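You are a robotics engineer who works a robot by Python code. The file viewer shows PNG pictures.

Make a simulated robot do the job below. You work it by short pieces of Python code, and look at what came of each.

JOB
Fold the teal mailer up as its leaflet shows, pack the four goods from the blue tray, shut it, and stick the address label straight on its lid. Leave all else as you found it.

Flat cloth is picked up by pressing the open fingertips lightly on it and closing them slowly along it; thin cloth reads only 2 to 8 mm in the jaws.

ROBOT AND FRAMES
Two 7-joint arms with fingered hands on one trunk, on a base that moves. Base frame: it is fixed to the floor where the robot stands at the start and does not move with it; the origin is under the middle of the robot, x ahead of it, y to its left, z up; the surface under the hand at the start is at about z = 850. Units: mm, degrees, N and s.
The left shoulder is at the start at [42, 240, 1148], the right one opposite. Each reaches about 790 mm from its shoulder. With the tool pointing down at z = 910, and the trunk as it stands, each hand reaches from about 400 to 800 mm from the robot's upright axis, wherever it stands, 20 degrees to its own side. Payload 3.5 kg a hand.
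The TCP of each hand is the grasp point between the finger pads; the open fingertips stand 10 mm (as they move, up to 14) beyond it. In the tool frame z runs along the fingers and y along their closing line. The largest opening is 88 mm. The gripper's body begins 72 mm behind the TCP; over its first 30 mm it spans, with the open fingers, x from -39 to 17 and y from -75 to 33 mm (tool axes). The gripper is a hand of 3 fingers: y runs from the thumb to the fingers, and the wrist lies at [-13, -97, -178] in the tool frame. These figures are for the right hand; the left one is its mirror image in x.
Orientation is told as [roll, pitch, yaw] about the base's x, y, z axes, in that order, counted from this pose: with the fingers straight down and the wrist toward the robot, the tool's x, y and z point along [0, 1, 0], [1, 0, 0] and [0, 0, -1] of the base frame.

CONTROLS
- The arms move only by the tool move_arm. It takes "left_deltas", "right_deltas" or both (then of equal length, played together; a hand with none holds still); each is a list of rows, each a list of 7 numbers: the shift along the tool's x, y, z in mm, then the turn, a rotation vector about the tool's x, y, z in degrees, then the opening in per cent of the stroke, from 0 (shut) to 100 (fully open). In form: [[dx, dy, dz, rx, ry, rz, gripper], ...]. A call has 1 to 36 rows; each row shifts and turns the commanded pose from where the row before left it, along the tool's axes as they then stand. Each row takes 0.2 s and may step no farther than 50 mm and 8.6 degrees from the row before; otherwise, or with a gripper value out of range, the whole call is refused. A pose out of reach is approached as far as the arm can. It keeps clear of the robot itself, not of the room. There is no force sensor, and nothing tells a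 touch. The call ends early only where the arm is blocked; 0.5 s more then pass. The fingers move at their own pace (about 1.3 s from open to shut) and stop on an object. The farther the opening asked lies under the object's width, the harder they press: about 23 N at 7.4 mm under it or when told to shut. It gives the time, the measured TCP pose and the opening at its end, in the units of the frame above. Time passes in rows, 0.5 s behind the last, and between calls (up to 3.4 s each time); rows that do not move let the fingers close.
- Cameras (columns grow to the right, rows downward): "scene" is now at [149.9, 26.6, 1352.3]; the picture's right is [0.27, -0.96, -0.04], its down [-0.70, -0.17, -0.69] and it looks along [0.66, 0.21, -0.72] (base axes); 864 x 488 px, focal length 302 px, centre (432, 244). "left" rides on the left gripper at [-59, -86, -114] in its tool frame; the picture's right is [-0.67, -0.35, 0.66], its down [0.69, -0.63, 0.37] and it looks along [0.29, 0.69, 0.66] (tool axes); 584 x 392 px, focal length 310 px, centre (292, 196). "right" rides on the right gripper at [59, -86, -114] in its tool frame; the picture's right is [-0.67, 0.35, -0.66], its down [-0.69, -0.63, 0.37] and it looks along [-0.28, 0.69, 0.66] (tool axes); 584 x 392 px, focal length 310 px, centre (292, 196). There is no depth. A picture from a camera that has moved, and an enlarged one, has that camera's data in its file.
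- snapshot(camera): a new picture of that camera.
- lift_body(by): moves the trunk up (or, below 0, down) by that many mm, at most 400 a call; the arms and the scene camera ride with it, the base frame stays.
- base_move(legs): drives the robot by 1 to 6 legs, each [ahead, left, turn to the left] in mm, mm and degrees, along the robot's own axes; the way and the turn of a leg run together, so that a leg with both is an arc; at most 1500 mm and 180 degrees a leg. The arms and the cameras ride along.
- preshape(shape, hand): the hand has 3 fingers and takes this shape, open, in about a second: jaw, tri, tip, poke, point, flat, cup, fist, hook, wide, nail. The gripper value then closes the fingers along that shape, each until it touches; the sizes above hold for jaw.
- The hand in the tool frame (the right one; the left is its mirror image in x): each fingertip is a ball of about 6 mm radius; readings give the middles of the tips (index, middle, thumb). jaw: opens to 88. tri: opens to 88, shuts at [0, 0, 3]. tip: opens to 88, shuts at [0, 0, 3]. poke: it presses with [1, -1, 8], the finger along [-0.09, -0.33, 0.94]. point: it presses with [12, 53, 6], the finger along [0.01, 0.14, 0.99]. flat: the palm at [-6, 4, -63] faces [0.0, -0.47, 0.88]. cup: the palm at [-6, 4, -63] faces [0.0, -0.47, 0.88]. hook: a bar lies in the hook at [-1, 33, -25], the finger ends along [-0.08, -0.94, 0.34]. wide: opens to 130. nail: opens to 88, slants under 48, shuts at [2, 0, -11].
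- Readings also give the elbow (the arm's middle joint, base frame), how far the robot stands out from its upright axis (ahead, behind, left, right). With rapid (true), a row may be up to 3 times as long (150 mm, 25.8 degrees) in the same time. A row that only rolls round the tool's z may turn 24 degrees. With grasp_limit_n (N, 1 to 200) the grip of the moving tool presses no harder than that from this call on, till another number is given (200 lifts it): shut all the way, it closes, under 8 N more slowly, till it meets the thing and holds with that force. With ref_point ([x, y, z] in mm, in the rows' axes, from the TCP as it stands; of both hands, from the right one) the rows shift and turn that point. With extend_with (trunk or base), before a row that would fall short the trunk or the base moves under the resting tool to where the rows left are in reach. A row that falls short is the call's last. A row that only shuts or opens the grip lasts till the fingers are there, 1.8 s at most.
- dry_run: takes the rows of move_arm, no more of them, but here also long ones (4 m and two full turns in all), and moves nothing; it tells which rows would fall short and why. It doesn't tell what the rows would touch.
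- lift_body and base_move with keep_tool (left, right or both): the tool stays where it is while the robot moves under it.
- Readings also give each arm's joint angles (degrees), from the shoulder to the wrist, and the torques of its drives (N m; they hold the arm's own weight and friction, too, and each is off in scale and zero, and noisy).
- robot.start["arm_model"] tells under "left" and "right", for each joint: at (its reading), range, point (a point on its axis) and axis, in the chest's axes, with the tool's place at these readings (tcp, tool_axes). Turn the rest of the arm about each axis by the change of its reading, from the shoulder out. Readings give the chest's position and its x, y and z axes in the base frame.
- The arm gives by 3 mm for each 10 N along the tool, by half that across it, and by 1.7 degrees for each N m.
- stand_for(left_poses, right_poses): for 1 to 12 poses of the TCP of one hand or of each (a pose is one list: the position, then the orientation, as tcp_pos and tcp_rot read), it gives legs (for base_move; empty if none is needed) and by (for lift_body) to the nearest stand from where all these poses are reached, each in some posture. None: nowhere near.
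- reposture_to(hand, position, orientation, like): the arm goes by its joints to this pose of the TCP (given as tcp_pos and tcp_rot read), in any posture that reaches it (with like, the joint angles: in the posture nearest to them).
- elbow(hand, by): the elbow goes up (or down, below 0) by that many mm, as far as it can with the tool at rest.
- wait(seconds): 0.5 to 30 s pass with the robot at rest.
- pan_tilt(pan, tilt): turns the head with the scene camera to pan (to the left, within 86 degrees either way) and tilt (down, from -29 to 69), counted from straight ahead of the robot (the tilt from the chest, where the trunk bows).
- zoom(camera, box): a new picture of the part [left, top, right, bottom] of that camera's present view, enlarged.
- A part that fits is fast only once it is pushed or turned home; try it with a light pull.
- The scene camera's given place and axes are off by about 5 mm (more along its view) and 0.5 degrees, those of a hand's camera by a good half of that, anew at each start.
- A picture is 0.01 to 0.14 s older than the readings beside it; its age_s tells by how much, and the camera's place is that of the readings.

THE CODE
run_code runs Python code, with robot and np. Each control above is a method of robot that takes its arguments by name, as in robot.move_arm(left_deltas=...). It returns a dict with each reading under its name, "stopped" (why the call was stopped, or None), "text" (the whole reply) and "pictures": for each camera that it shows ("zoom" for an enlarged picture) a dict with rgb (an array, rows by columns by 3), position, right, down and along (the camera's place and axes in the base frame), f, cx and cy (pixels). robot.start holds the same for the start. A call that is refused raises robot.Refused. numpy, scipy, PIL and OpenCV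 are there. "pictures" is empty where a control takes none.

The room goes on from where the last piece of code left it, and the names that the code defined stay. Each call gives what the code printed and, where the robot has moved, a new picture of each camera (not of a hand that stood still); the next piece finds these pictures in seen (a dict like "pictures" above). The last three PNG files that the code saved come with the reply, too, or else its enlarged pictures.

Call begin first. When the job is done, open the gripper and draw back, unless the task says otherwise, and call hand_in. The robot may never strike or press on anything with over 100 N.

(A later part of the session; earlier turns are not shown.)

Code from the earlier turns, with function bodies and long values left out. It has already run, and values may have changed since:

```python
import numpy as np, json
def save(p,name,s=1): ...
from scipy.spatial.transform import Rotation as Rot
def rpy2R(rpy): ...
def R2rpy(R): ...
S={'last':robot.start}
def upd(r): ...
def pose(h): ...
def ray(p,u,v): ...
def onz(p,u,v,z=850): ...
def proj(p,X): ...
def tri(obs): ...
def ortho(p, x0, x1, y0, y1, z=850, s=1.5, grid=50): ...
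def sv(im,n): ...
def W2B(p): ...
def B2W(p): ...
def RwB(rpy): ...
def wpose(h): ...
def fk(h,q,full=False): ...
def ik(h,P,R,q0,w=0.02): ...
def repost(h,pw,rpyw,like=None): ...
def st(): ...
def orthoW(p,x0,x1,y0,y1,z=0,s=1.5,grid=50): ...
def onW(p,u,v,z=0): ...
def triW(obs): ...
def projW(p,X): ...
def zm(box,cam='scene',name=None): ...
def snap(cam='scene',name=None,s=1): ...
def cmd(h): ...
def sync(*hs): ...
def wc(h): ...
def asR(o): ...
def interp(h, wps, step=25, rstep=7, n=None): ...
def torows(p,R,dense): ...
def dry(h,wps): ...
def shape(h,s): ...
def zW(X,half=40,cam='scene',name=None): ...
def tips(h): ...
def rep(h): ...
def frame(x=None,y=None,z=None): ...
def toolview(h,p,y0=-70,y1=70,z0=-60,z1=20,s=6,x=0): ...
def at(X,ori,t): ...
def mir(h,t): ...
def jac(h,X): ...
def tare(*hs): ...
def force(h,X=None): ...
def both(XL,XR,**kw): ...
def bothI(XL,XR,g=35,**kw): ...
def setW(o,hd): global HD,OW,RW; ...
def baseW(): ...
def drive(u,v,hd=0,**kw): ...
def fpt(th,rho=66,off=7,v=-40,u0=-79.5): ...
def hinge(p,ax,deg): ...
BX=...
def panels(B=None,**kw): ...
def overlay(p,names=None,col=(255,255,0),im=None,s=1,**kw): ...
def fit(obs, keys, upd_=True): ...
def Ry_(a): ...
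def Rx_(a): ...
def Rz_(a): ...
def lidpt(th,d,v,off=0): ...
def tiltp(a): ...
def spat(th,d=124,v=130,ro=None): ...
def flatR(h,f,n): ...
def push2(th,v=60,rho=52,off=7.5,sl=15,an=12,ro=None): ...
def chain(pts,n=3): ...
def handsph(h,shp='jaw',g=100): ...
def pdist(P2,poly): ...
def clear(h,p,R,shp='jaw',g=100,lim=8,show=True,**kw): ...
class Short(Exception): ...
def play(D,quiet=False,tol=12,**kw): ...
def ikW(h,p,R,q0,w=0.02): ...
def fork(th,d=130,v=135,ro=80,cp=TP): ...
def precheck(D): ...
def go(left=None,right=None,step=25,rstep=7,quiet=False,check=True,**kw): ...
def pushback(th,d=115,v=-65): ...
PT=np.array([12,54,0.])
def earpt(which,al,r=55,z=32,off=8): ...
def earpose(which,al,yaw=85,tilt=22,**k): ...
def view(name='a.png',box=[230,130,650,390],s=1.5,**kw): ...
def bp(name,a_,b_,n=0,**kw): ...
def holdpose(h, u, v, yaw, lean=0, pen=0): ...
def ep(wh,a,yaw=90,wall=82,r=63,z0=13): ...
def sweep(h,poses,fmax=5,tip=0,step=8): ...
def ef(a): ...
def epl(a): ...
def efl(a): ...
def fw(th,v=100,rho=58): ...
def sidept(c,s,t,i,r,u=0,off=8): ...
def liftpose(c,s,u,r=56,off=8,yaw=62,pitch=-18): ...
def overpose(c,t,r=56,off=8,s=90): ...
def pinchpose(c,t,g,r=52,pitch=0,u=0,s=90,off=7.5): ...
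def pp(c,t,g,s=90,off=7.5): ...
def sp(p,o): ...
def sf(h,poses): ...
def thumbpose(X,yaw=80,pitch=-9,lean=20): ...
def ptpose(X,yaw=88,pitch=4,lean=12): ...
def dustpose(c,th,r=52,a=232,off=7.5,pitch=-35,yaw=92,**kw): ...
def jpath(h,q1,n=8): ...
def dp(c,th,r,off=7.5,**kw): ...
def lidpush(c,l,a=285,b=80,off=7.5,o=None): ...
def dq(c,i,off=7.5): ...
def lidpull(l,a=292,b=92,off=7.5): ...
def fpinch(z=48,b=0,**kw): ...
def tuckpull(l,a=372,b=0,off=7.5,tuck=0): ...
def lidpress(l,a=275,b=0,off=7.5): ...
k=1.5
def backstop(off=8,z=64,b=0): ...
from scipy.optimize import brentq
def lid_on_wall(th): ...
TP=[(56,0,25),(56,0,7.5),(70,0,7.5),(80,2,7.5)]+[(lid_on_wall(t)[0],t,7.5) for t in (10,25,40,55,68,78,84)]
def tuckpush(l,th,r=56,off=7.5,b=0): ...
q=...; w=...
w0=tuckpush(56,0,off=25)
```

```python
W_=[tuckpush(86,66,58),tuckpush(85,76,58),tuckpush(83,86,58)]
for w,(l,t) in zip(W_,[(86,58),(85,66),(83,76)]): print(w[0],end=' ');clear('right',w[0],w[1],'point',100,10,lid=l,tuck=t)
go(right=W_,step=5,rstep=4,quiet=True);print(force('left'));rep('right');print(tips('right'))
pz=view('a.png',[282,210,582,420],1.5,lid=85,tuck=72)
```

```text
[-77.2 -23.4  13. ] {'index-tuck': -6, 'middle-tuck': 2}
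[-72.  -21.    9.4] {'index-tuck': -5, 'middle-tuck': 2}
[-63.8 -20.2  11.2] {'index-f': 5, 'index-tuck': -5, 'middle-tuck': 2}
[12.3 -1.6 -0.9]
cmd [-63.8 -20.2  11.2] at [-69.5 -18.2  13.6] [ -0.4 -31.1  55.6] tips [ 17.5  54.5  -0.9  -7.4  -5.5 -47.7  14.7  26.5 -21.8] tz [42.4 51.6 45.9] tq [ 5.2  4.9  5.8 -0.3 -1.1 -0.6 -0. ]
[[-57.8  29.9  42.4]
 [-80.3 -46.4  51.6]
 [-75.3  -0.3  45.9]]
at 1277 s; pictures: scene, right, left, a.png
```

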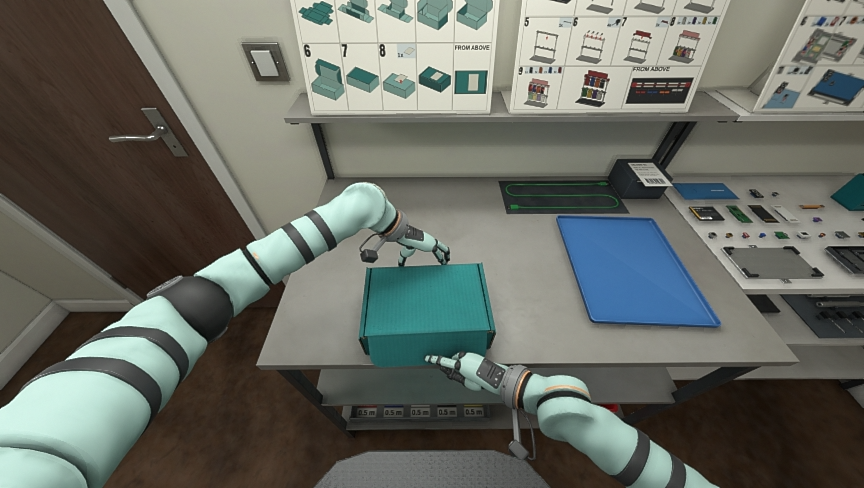

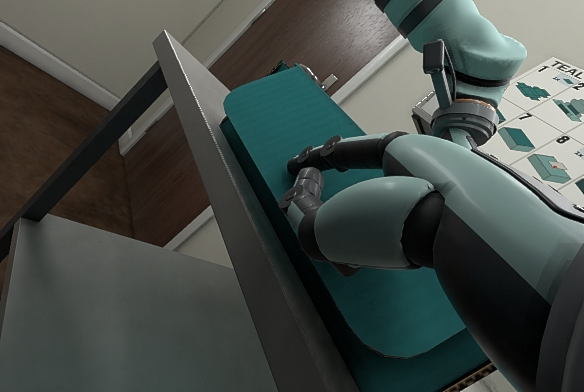

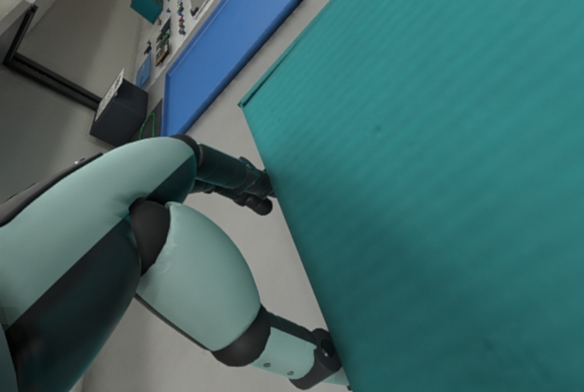

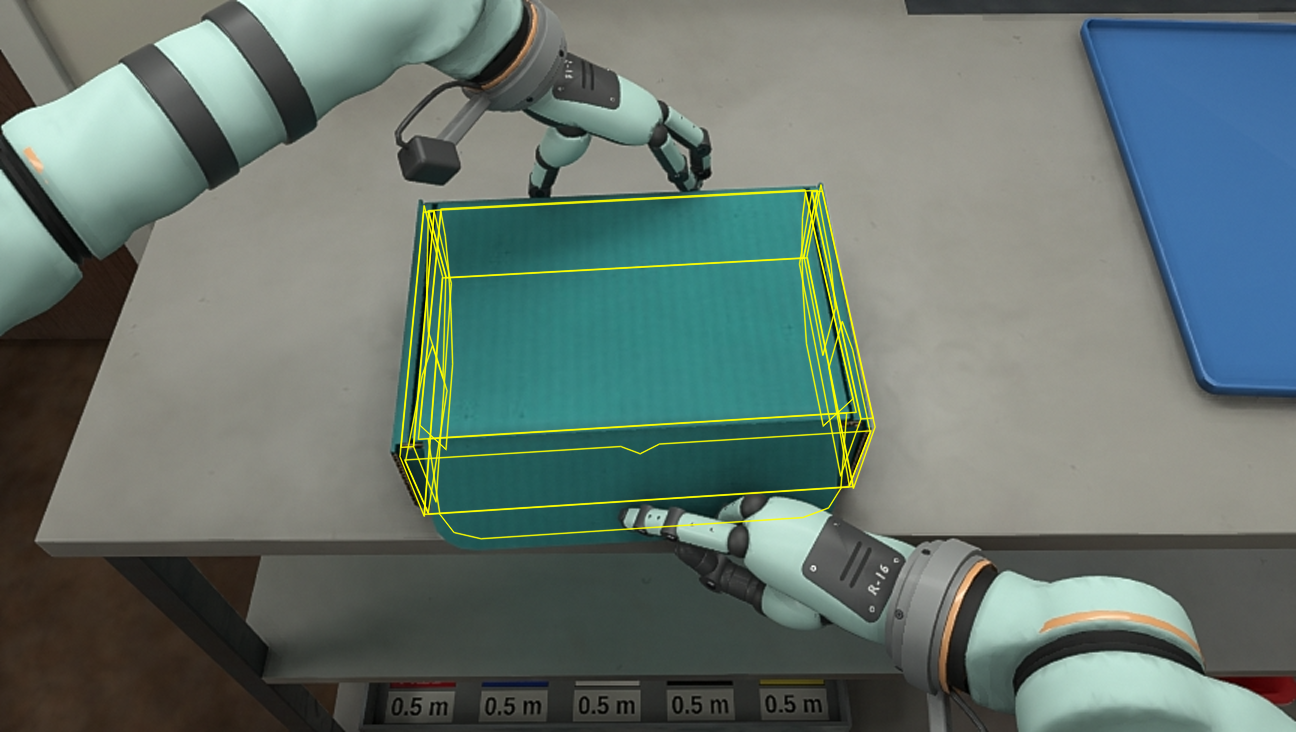

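```python
p,R=wc('right')
go(right=[(p+[-15,0,3],R,100),(p+[-35,0,18],Rz_(12)@R,100),(p+[-52,-5,60],Rz_(22)@R,100),(p+[-60,-10,120],Rz_(28)@R,100),(p+[-40,-150,130],Rz_(20)@R,100)],step=10,quiet=True)
pz=view('a.png',[282,210,582,420],1.5,lid=60,tuck=42)
PR=snap('right');sv(overlay(PR,s=2,lid=60,tuck=42),'b.png')
```

```text
at 1285 s; pictures: scene, right, left, a.png, b.png
```

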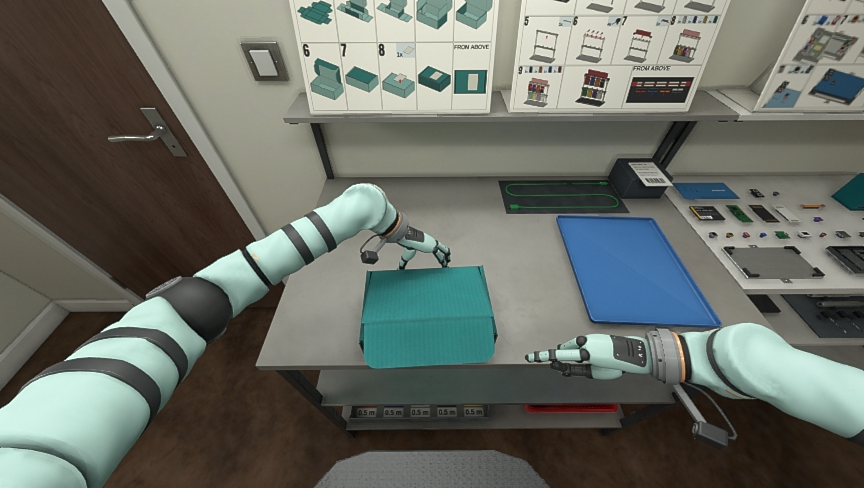

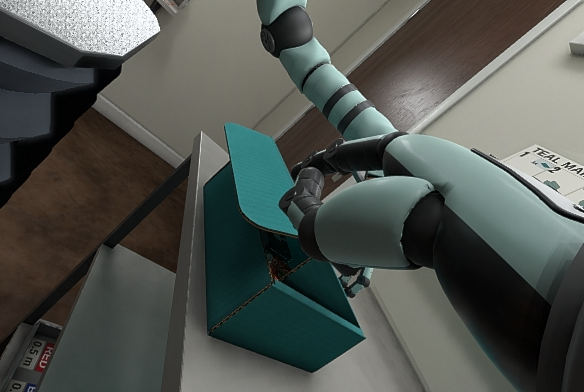

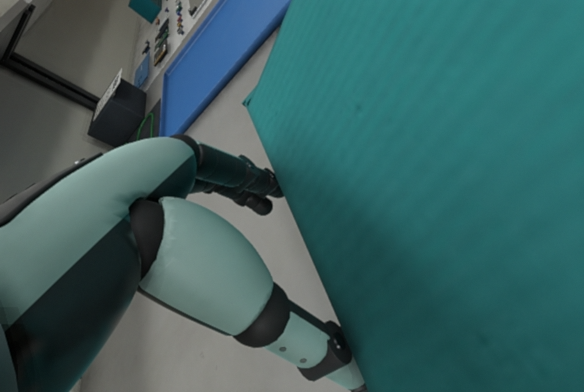

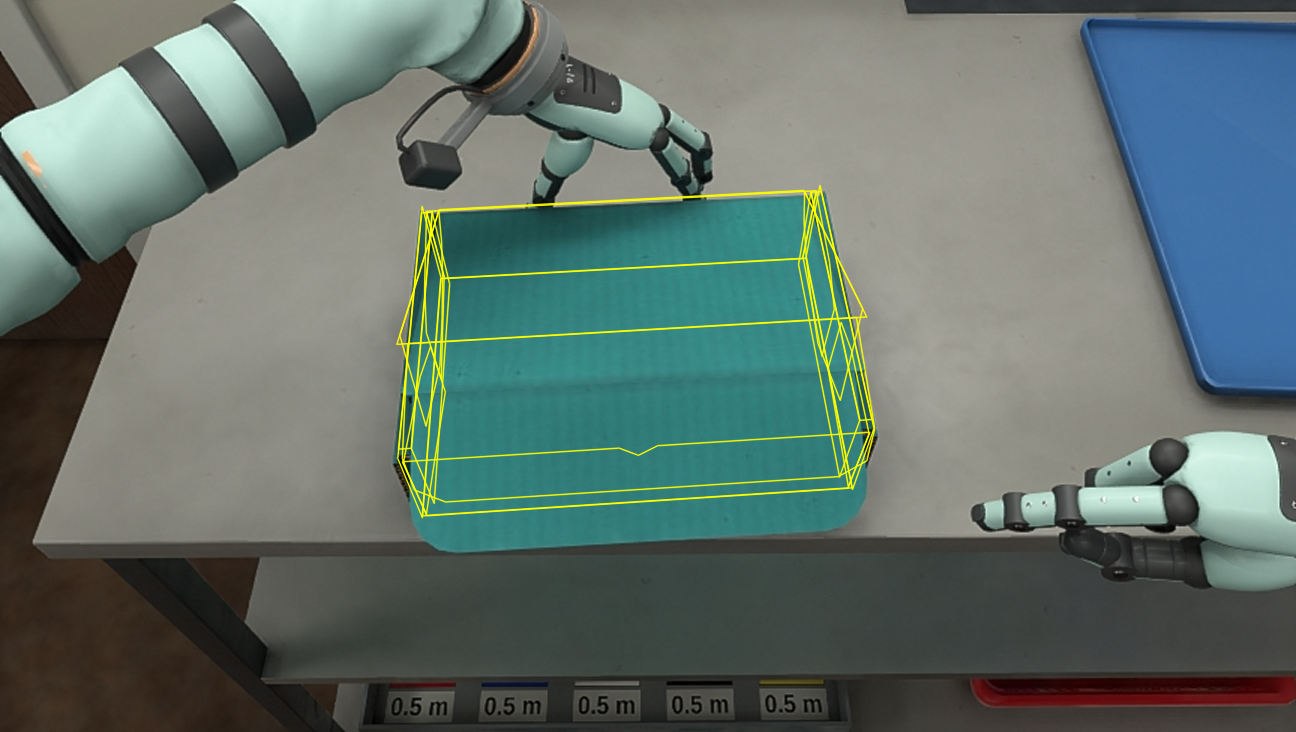

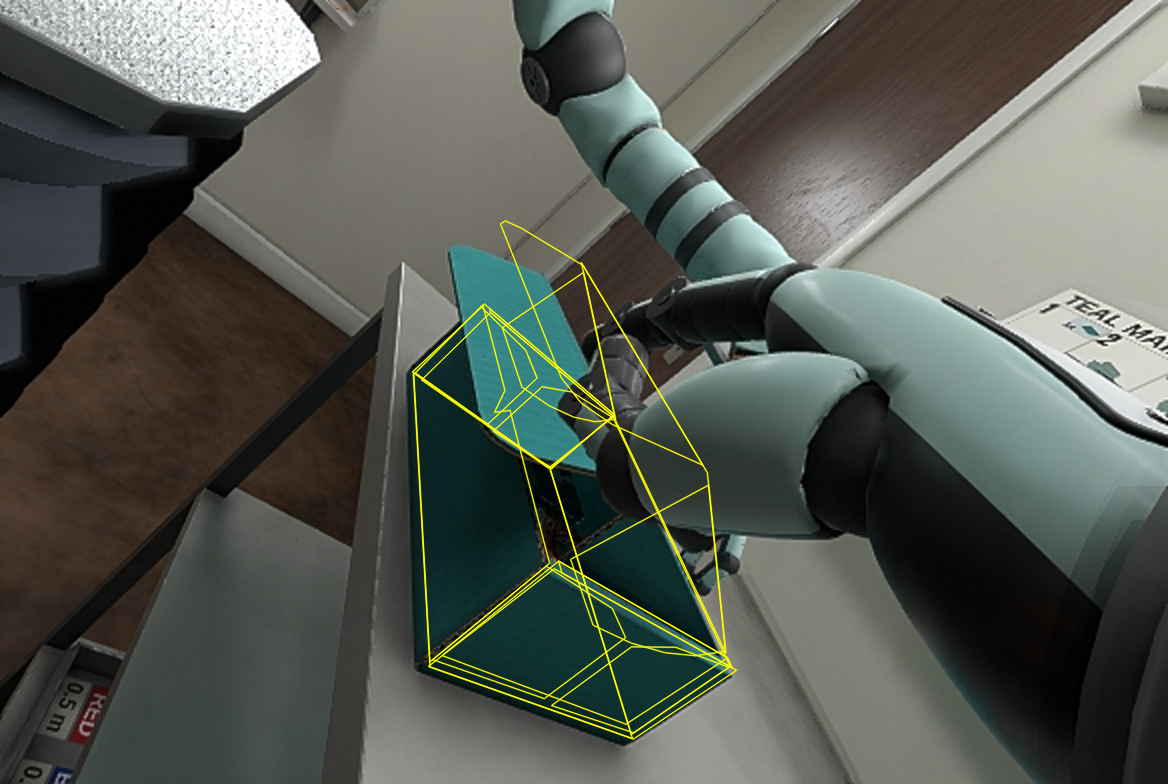

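```python
BX.update(lid=72,tuck=38)
fit([(pz,'lid',313,113,405/k,396/k),(pz,'lid',313,-113,860/k,369/k),(pz,'tuck',386,88,452/k,551/k),(pz,'tuck',386,-88,828/k,530/k),(PR,'tuck',386,88,449/2,257/2),(PR,'tuck',386,-88,479/2,415/2),(pz,'sl',-81,202.5,395/k,464/k),(pz,'sr',-81,-202.5,876/k,435/k),(pz,'lid',158,113,437/k,214/k),(pz,'lid',158,-113,806/k,195/k)],['u','v','yaw','lid','tuck'])
sv(overlay(PR,s=2),'b.png');sv(overlay(pz,s=1.5),'a.png')
```

```text
{'u': 43.8, 'v': 30.5, 'yaw': 2.9, 'lid': 69.8, 'tuck': 43.1} res mm [-2.  -1.1  1.7 -0.1  0.4  1.   0.3  0.2 -0.2 -1.9 -0.1  2.2 -0.  -0.7
 -1.3  0.3  1.1 -0.6 -0.7  0.3]
at 1285 s; pictures: b.png, a.png
```

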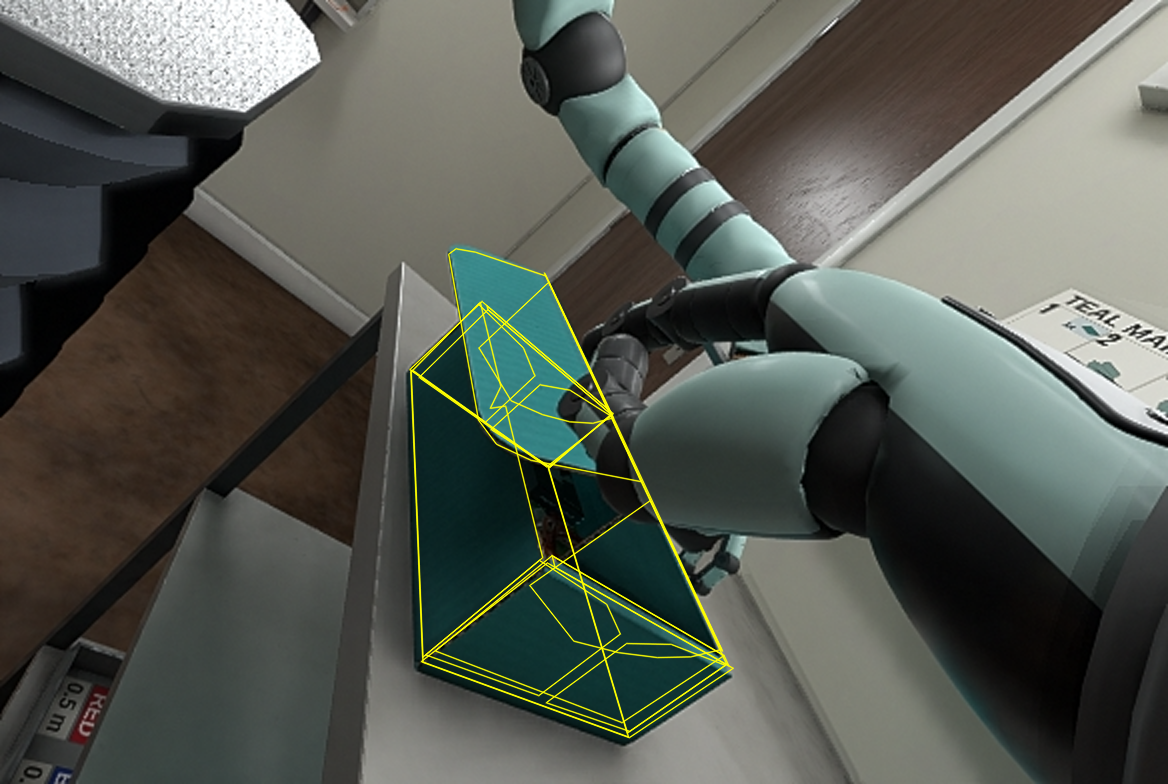

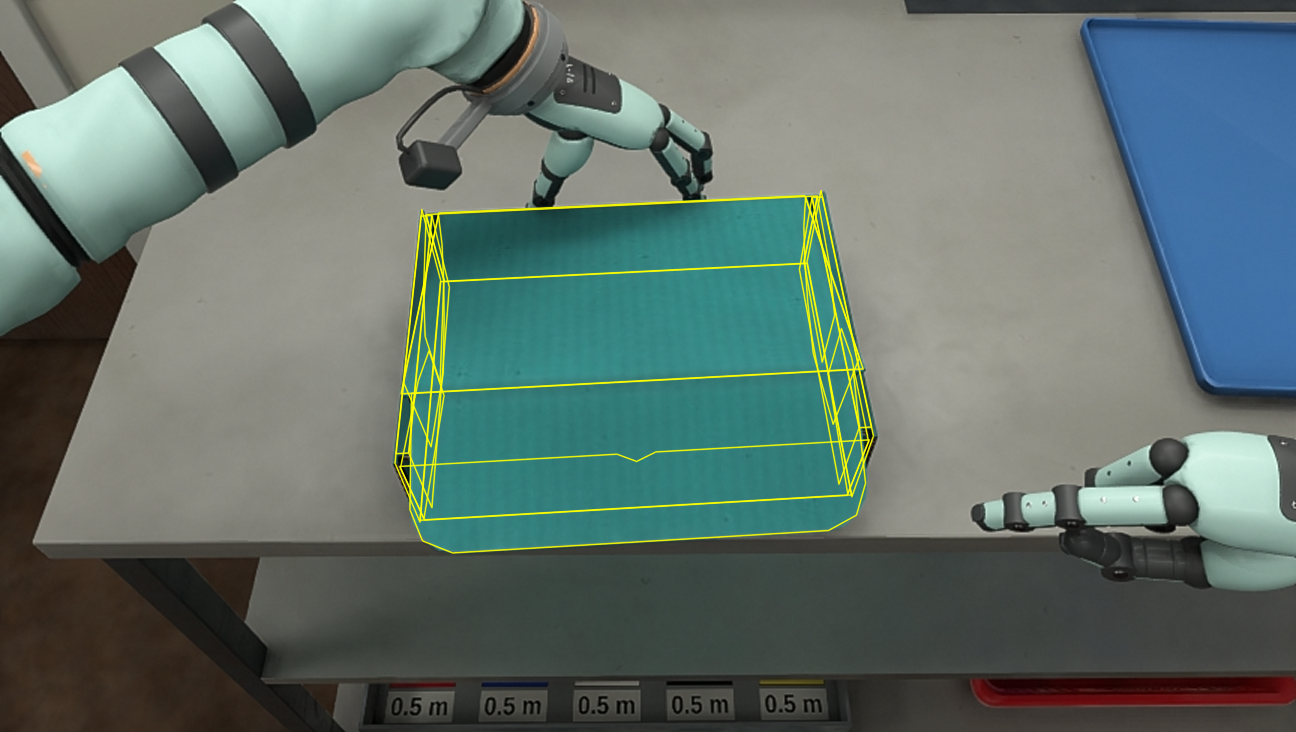

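```python
def tipgoal(l,th,r,off=6.5,b=0): return bp('tuck',313+r,b,-off,lid=l,tuck=th,u=47.5,b=90) if False else (panels(lid=l,tuck=th,u=47.5,b=90)['tuck'][0]@np.array([313+r,b,-off,1.]))[:3]
CO={'e':np.zeros(3)}
def tipmove(X,o,gain=0.8,it=1,maxe=14):
    for i in range(it):
        go(right=[(at(X+CO['e'],o,PT),o,100)],step=4,rstep=3,quiet=True)
        err=X-tips('right')[0];err[1]*=0.3
        CO['e']=np.clip(CO['e']+gain*err,-maxe,maxe)
    print('goal',X.round(1),'tip',tips('right')[0].round(1),'comp',CO['e'].round(1),'stop F',force('left'))
w0=tuckpush(70,43,58,off=25)
go(right=[(w0[0]+[-5,-60,15],w0[1],100),w0],quiet=True)
go(right=[tuckpush(70,43,59),tuckpush(80,46,59),tuckpush(86,54,59)],step=7,rstep=4,quiet=True)
CO['e']=np.array([4.,0,-2])
tipmove(tipgoal(86,60,58),[0,-27,58])
tipmove(tipgoal(84,67,58),[0,-30,52])
tipmove(tipgoal(81,74,56),[0,-31,50])
tipmove(tipgoal(77,80,54),[0,-31,50])
pz=view('a.png',[282,210,582,420],1.5,lid=77,tuck=80,u=47.5,b=90)
PR=snap('right');sv(overlay(PR,s=2,lid=77,tuck=80,u=47.5,b=90),'b.png')
```

```text
goal [-64.8  24.8  45.4] tip [-65.6  25.5  42.3] comp [ 4.6 -0.2  0.5] stop F [ 4.7 -0.8 -1.2]
goal [-60.3  25.   47.6] tip [-60.1  24.5  48.6] comp [ 4.5 -0.  -0.3] stop F [ 5.7 -1.7 -0.3]
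goal [-55.   25.3  55.2] tip [-55.4  26.7  56. ] comp [ 4.8 -0.4 -0.9] stop F [ 7.2 -2.4 -0.1]
goal [-50.5  25.5  66.7] tip [-51.   22.8  63.8] comp [5.2 0.3 1.4] stop F [ 8.8 -2.3 -1.5]
at 1297 s; pictures: scene, right, left, a.png, b.png
```

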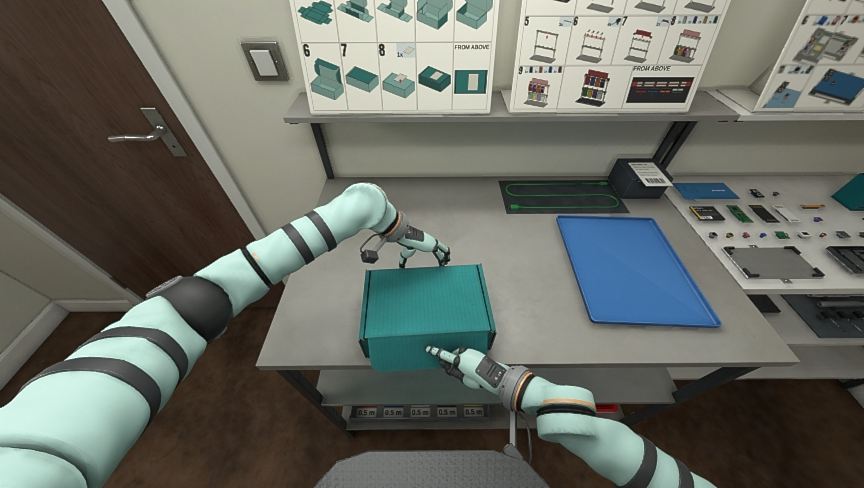

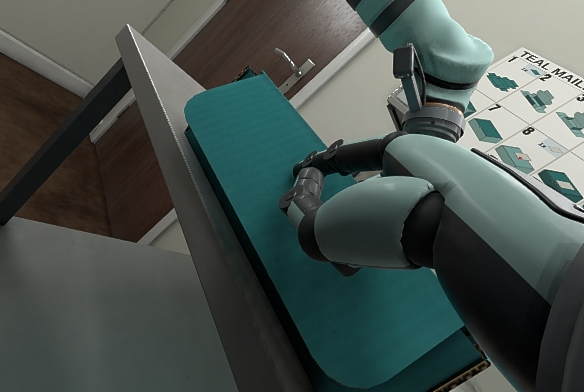

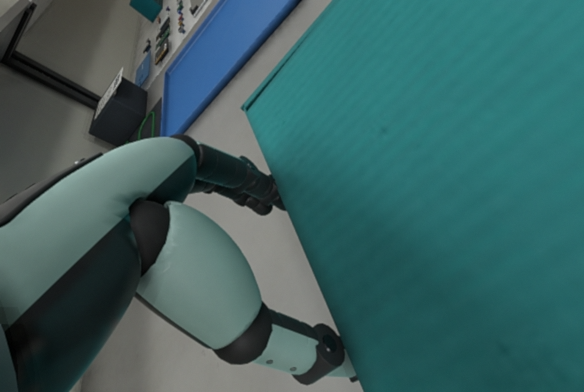

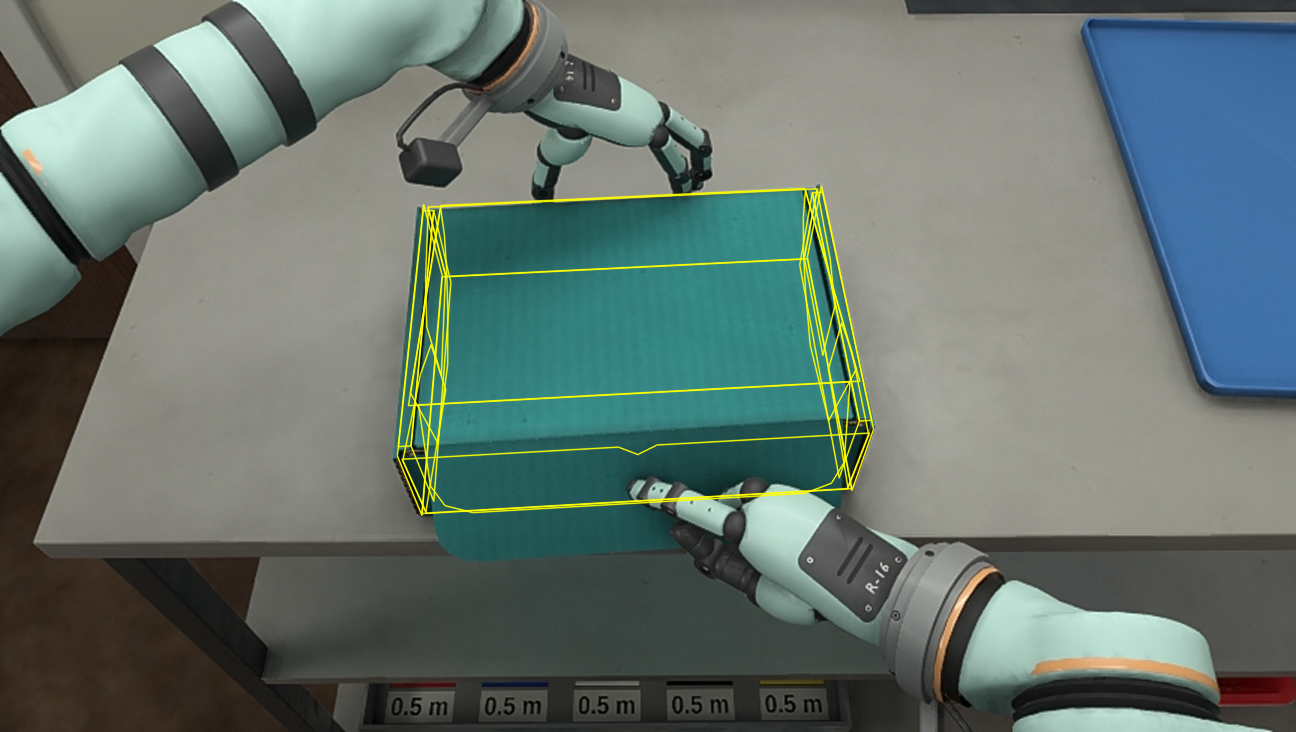

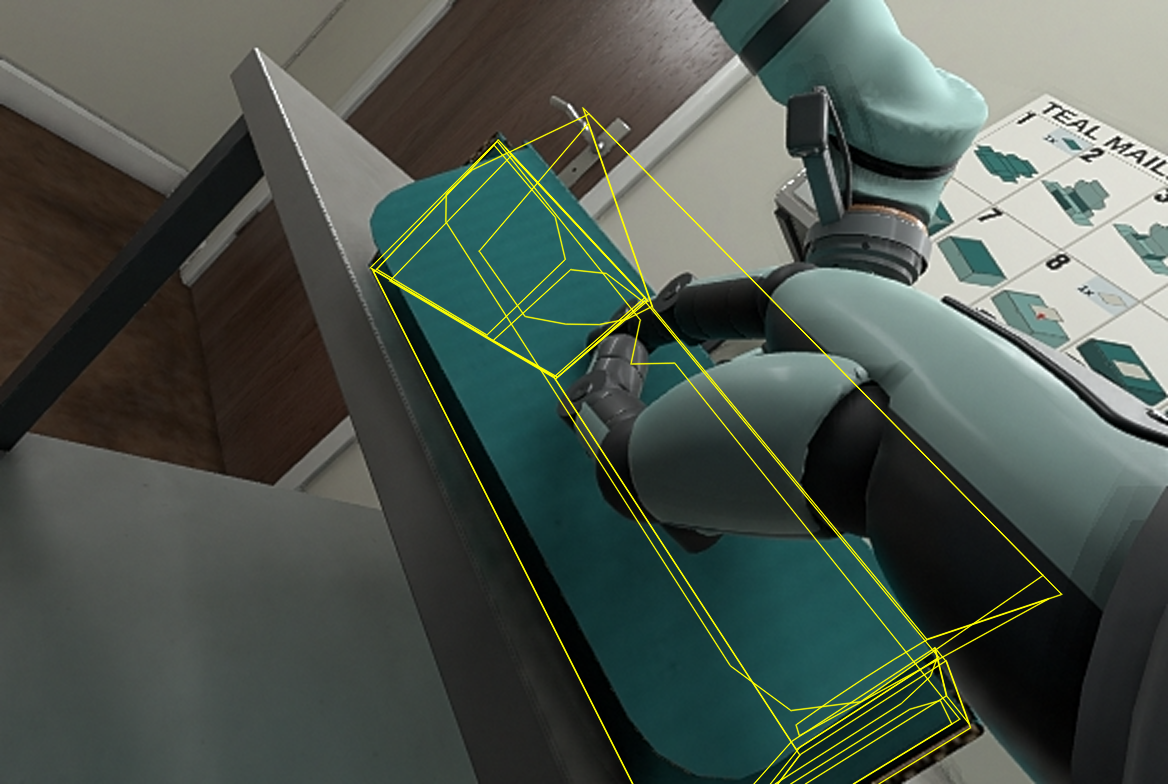

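```python
go(right=[(at(tipgoal(86,56,50),[0,-30,52],PT),[0,-30,52],100)],step=6,quiet=True)
CO['e']=np.array([4.,0,-2])
tipmove(tipgoal(86,60,60),[0,-30,52])
tipmove(tipgoal(86,66,60),[0,-30,52])
tipmove(tipgoal(85,71,60),[0,-30,52])
for i in range(3):
    upd(robot.wait(seconds=10));print(force('left'),tips('right')[0])
pz=view('b.png',[282,210,582,420],1.3,lid=85,tuck=69,u=47.5,b=90)
p,R=wc('right')
go(right=[(p+[-15,0,3],R,100),(p+[-35,0,18],Rz_(12)@R,100),(p+[-52,-5,60],Rz_(22)@R,100),(p+[-60,-10,110],Rz_(28)@R,100),(p+[-40,-160,120],Rz_(20)@R,100)],step=10,quiet=True)
pz=view('a.png',[282,210,582,420],1.5)
```

```text
goal [-65.9  24.8  43.7] tip [-65.3  29.2  48.6] comp [ 3.5 -1.1 -5.9] stop F [ 3.2  0.5 -0.1]
goal [-60.9  25.   39.9] tip [-64.8  28.1  41.5] comp [ 6.7 -1.8 -7.2] stop F [ 4.5  0.  -0.1]
goal [-57.1  25.2  40.3] tip [-64.1  24.1  37.6] comp [12.2 -1.6 -5.1] stop F [11.1 -1.   1. ]
[17.8 -3.4  0.3] [-60.5  23.8  38.3]
[18.1 -3.7  0.5] [-59.5  25.5  37.6]
[17.9 -3.5  0.6] [-59.5  25.5  36.9]
at 1344 s; pictures: scene, right, left, b.png, a.png
```

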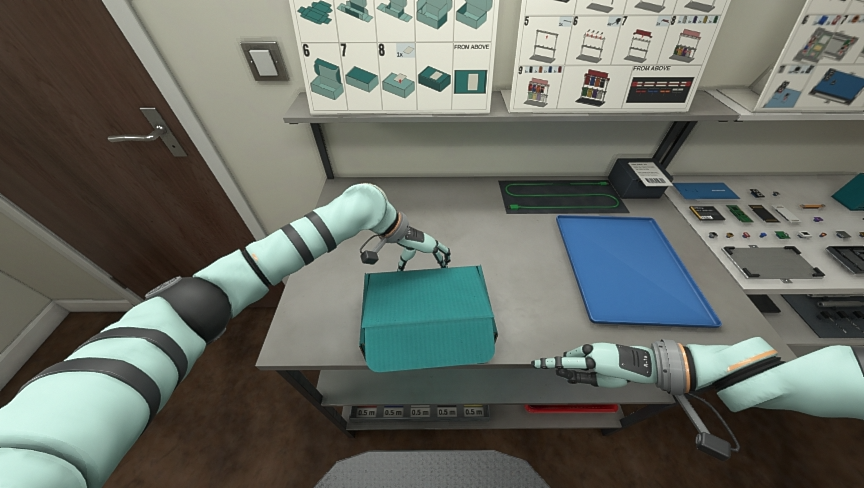

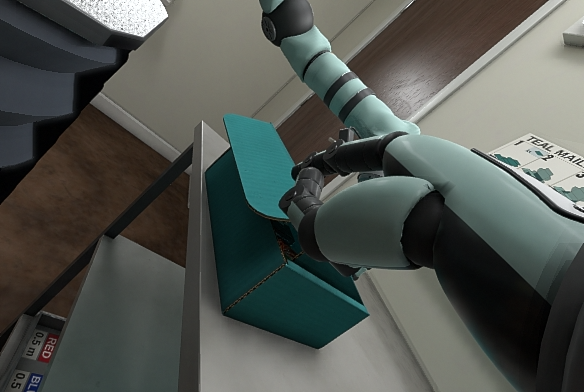

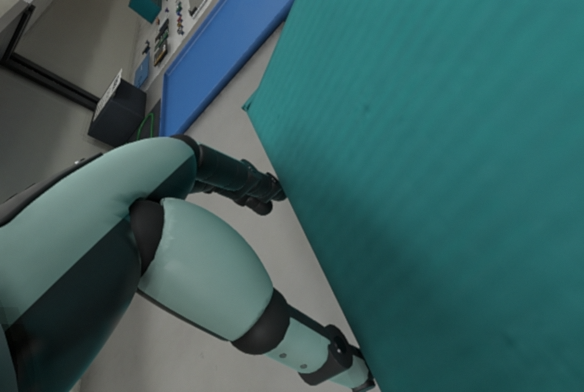

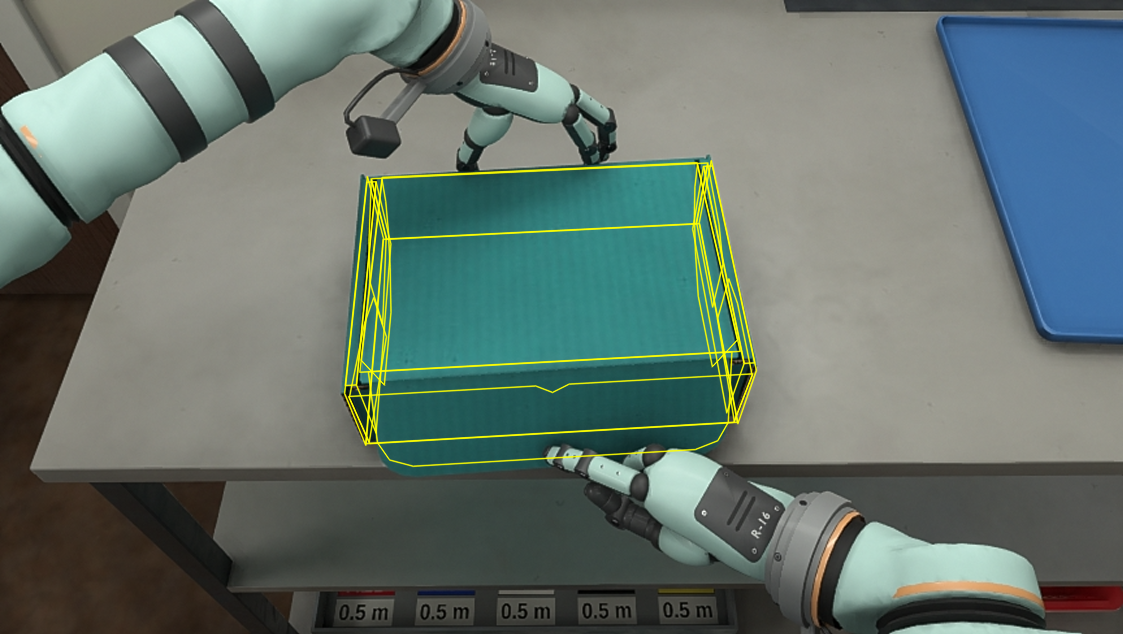

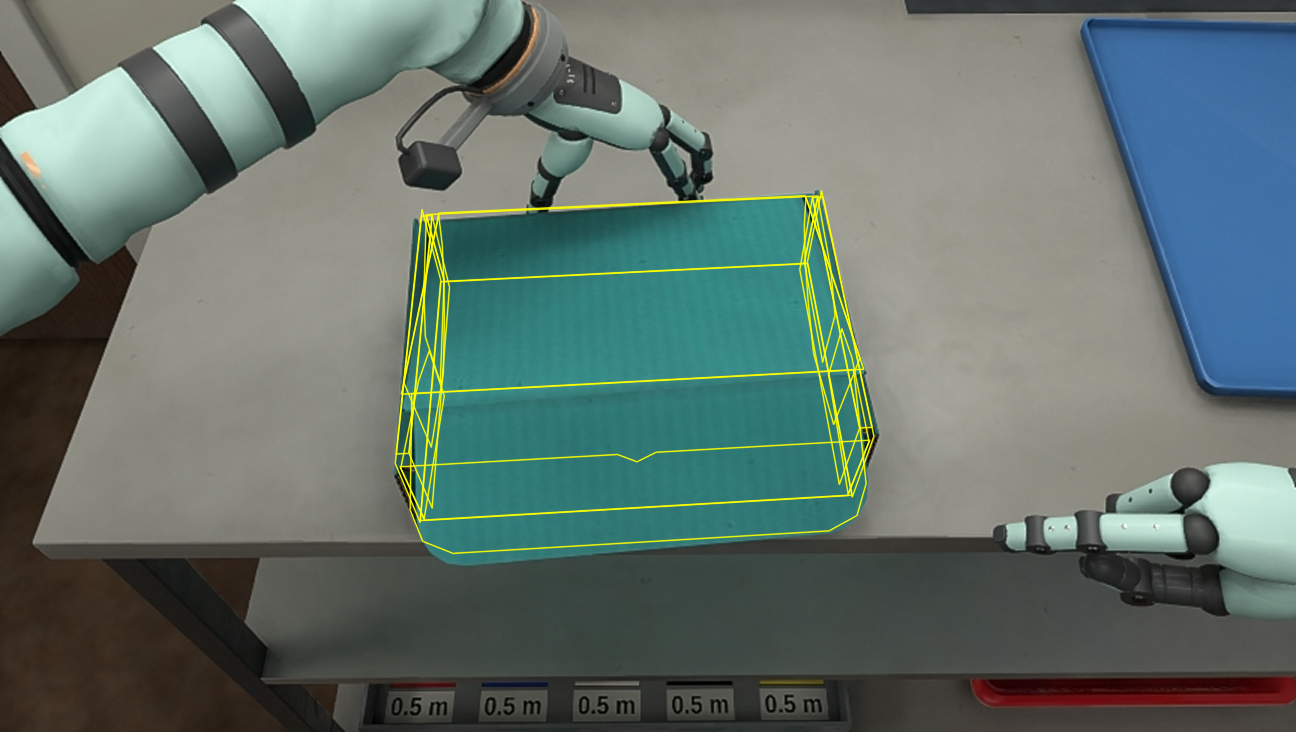

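```python
PR=snap('right');sv(overlay(PR,s=2),'b.png')
fit([(pz,'lid',313,113,405/k,409/k),(pz,'lid',313,-113,862/k,372/k),(pz,'tuck',386,88,459/k,565/k),(pz,'tuck',386,-88,831/k,534/k),(PR,'tuck',386,88,224,119),(PR,'tuck',386,-88,248,206),(pz,'sl',-81,202.5,395/k,475/k),(pz,'sr',-81,-202.5,878/k,435/k),(pz,'sl',81,202.5,415/k,219/k),(pz,'sr',81,-202.5,819/k,191/k),(PR,'floor',-81,-124.5,222,314),(PR,'floor',81,-124.5,318,349)],['u','v','yaw','lid','tuck'])
sv(overlay(PR,s=2),'b.png')
print(tips('left'),S['last']['left_fingertips'],[bp('b',150,b) for b in (-50,50)]);st()
```

```text
{'u': 40.4, 'v': 30.8, 'yaw': 4.4, 'lid': 70.1, 'tuck': 50.5} res mm [-0.9 -0.7  2.2 -0.5  1.6 -0.9  0.2 -1.6 -1.8  0.4 -2.4 -2.7  1.2  0.2
 -0.4  0.5  1.  -0.5 -1.1 -0.3 -0.  -1.1  1.8 -1.9]
[[134.  -11.4  64.4]
 [147.9 -11.7  64.5]
 [128.5  85.9  65.8]] [[-4.7, 47.9, 2.7], [9.1, 49.7, 2.6], [0.2, -49.4, 0.9]] [array([122.3, -13. ,  71. ]), array([114.6,  86.7,  71. ])]
left W [133.5  36.8  66.9] [  0.1  -0.2 -83.9] w 81.5 jaw q [ 57.  27. -51.  74. 101. -74. -21.] elb [-76. 332. 255.]
right W [-111.7 -178.7  125.9] [  0.1 -30.1  72.4] w 0.0 point q [  64.   98. -110.  135.   24.   26.   14.] elb [-270. -505.  443.]
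t 1343.5 stopped None chest [-387.6   22.5  390.9]
at 1346 s; pictures: b.png
```

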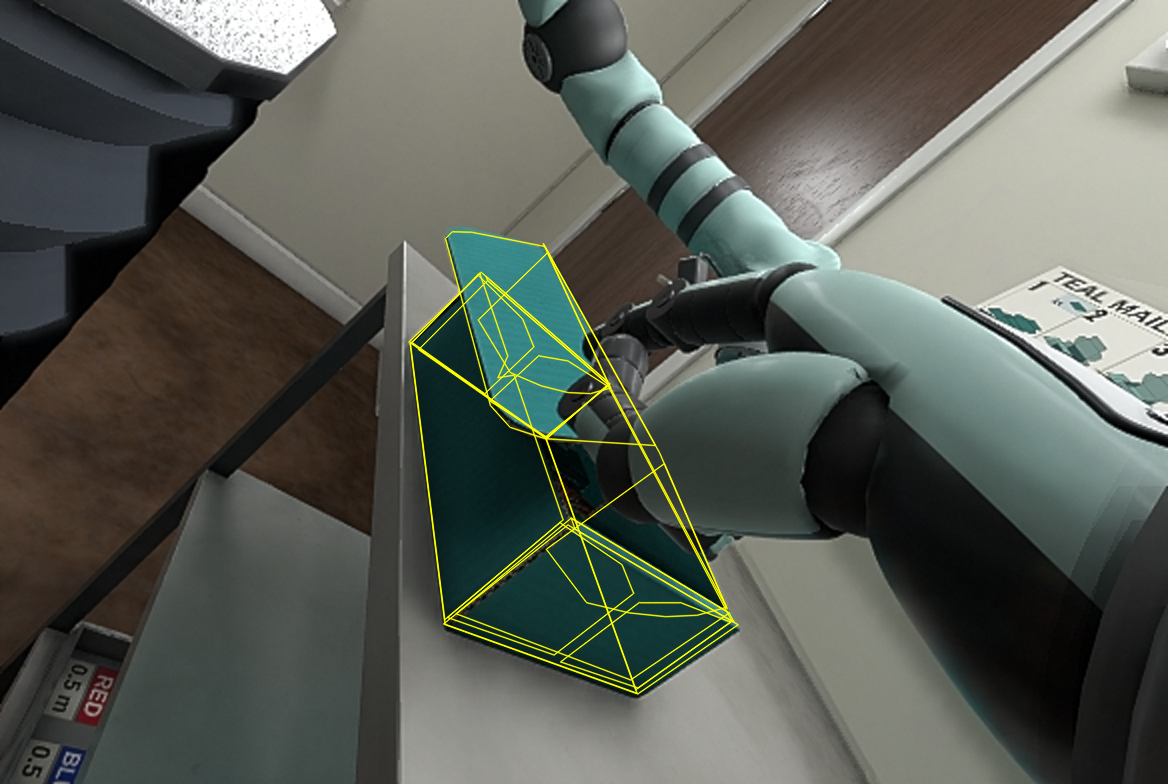

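```python
w=backstop(off=7.5,z=71)
go(left=[w],step=3,quiet=True);print(force('left'));tare('left')
def edgept(th,gam,b=0):
    l=gam-np.degrees(np.arctan2(73*np.sin(np.radians(th)),155+73*np.cos(np.radians(th))))-(BX['b']-90)
    return bp('tuck',386,b,0,lid=l,tuck=th),l
FC=np.array([10.7,49.6,-12.5])   # point on the index axis, 13 mm above the tip
def rodR(yaw=62,lean=8): return Rot.from_rotvec(np.radians(-lean)*np.array([0,1,0])).as_matrix()@rpy2R([0,0,yaw])
def rodpose(th,gam,off=7,yaw=62,lean=8):
    E,l=edgept(th,gam);R=rodR(yaw,lean)
    d=np.array([np.cos(np.radians(BX['yaw'])),np.sin(np.radians(BX['yaw'])),0])
    return (E-d*off-R@FC,R,100),l
q=np.array([40,50,-35,130,100,-80,20.])
RP=[(50.5,87.5,22),(50.5,87.5,7),(58,85,7),(66,82,7),(75,79,7),(85,76,7),(95,73,7),(102,71,7)]
for th,g,off in RP:
    w,l=rodpose(th,g,off);q,e=ikW('right',w[0],w[1],q);print(th,round(l),w[0],q.round(0),round(e,1),end=' ');clear('right',w[0],w[1],'point',100,8,lid=l,tuck=th)
pr_,or_=np.array([-110,-190,150.]),[0,-10,80]
qr,e=ikW('right',pr_,or_,[15,55,-20,130,110,-75,0]);print(qr.round(0),e);jpath('right',qr)
```

```text
[ 1.5 -1.5 -1.3]
50.5 70 [-124.   -29.7   73.8] [ 14.  36. -51. 143.  48. -92.  36.] 0.0 {}
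50.5 70 [-109.   -28.6   73.8] [ 16.  36. -50. 141.  50. -91.  35.] 0.0 {'index-tuck': 0}
58 66 [-102.6  -28.1   82.4] [ 18.  36. -49. 141.  53. -93.  36.] 0.0 {'index-tuck': 0}
66 61 [-94.6 -27.5  92. ] [ 21.  35. -48. 141.  56. -94.  37.] 0.0 {'index-tuck': 0}
75 56 [-84.3 -26.7 100.5] [ 23.  35. -46. 140.  58. -95.  38.] 0.0 {'index-tuck': 0}
85 50 [-71.9 -25.7 107.5] [ 25.  35. -45. 139.  61. -96.  38.] 0.0 {'index-tuck': 0, 'middle-tuck': 8}
95 46 [-58.5 -24.7 113.1] [ 27.  35. -44. 137.  63. -95.  38.] 0.0 {'index-tuck': 0, 'middle-tuck': 7}
102 43 [-48.7 -24.  115.8] [ 29.  35. -43. 135.  64. -95.  37.] 0.0 {'index-tuck': 0, 'middle-tuck': 7}
[ -3.  62.  -2. 138. 117. -80. -17.] 0.008549348657023836
[-112. -180.  127.] [ -83. -163.  115.] [ -65. -148.  109.] [ -58. -138.  108.] [ -61. -135.  113.] [ -72. -142.  123.] [ -88. -160.  136.] [-110. -190.  150.]
at 1349 s; pictures: scene, left
```

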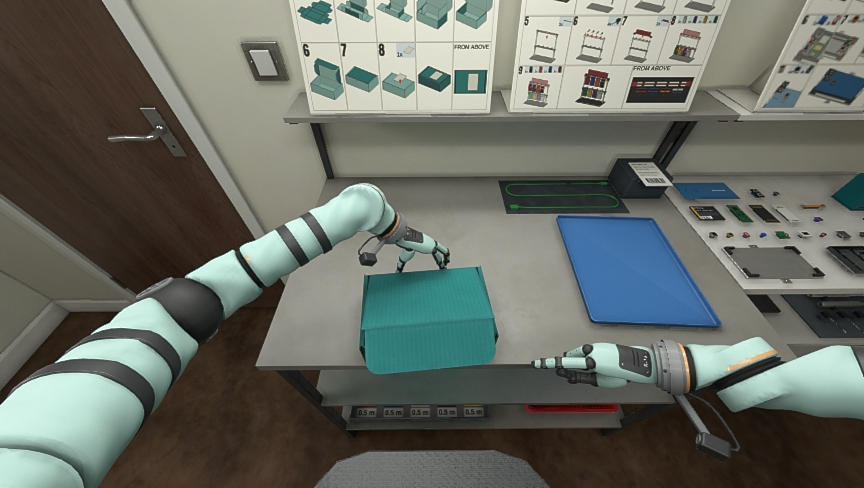

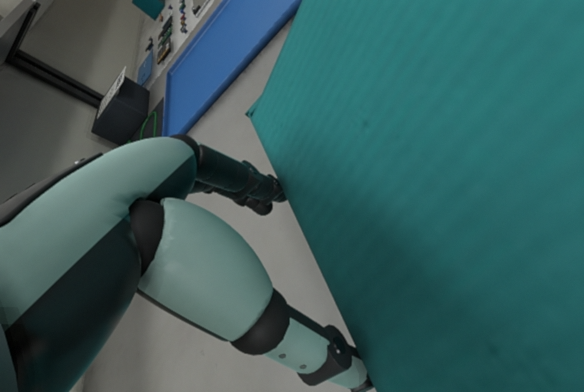

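```python
p,R=wc('right')
go(right=[(p+[20,-90,50],R,100)],quiet=True)
pr_,or_=np.array([-90,-260,170.]),[0,-15,80]
qr,e=ikW('right',pr_,or_,[10,60,-10,125,120,-75,-10]);print(qr.round(0),e);jpath('right',qr)
repost('right',pr_,or_,like=qr)
pz=view('a.png',[282,210,582,420],1.3)
w,l=rodpose(50.5,87.5,22,68,6)
go(right=[([-115,-130,100],[0,-5,75],100),w],quiet=True);st()
PR=snap('right');sv(overlay(PR,s=2),'b.png')
```

```text
[ -9.  62.  12. 126. 136. -89. -30.] 0.008393077208914622
[ -95. -272.  178.] [ -18. -255.  176.] [  32. -240.  169.] [  52. -231.  156.] [  42. -226.  143.] [   9. -225.  139.] [ -37. -235.  149.] [ -90. -260.  170.] 
left W [126.5  39.4  74.5] [  0.2  -0.1 -82.9] w 81.8 jaw q [ 57.  29. -51.  77. 100. -73. -17.] elb [-80. 342. 255.]
right W [-121.6  -29.7   73. ] [-5.5 -1.8 68.4] w 0.0 point q [ 10.  30. -42. 141.  59. -98.  23.] elb [-294. -350.  127.]
t 1358.3 stopped None chest [-389.4   23.4  393. ]
at 1359 s; pictures: scene, right, a.png, b.png
```

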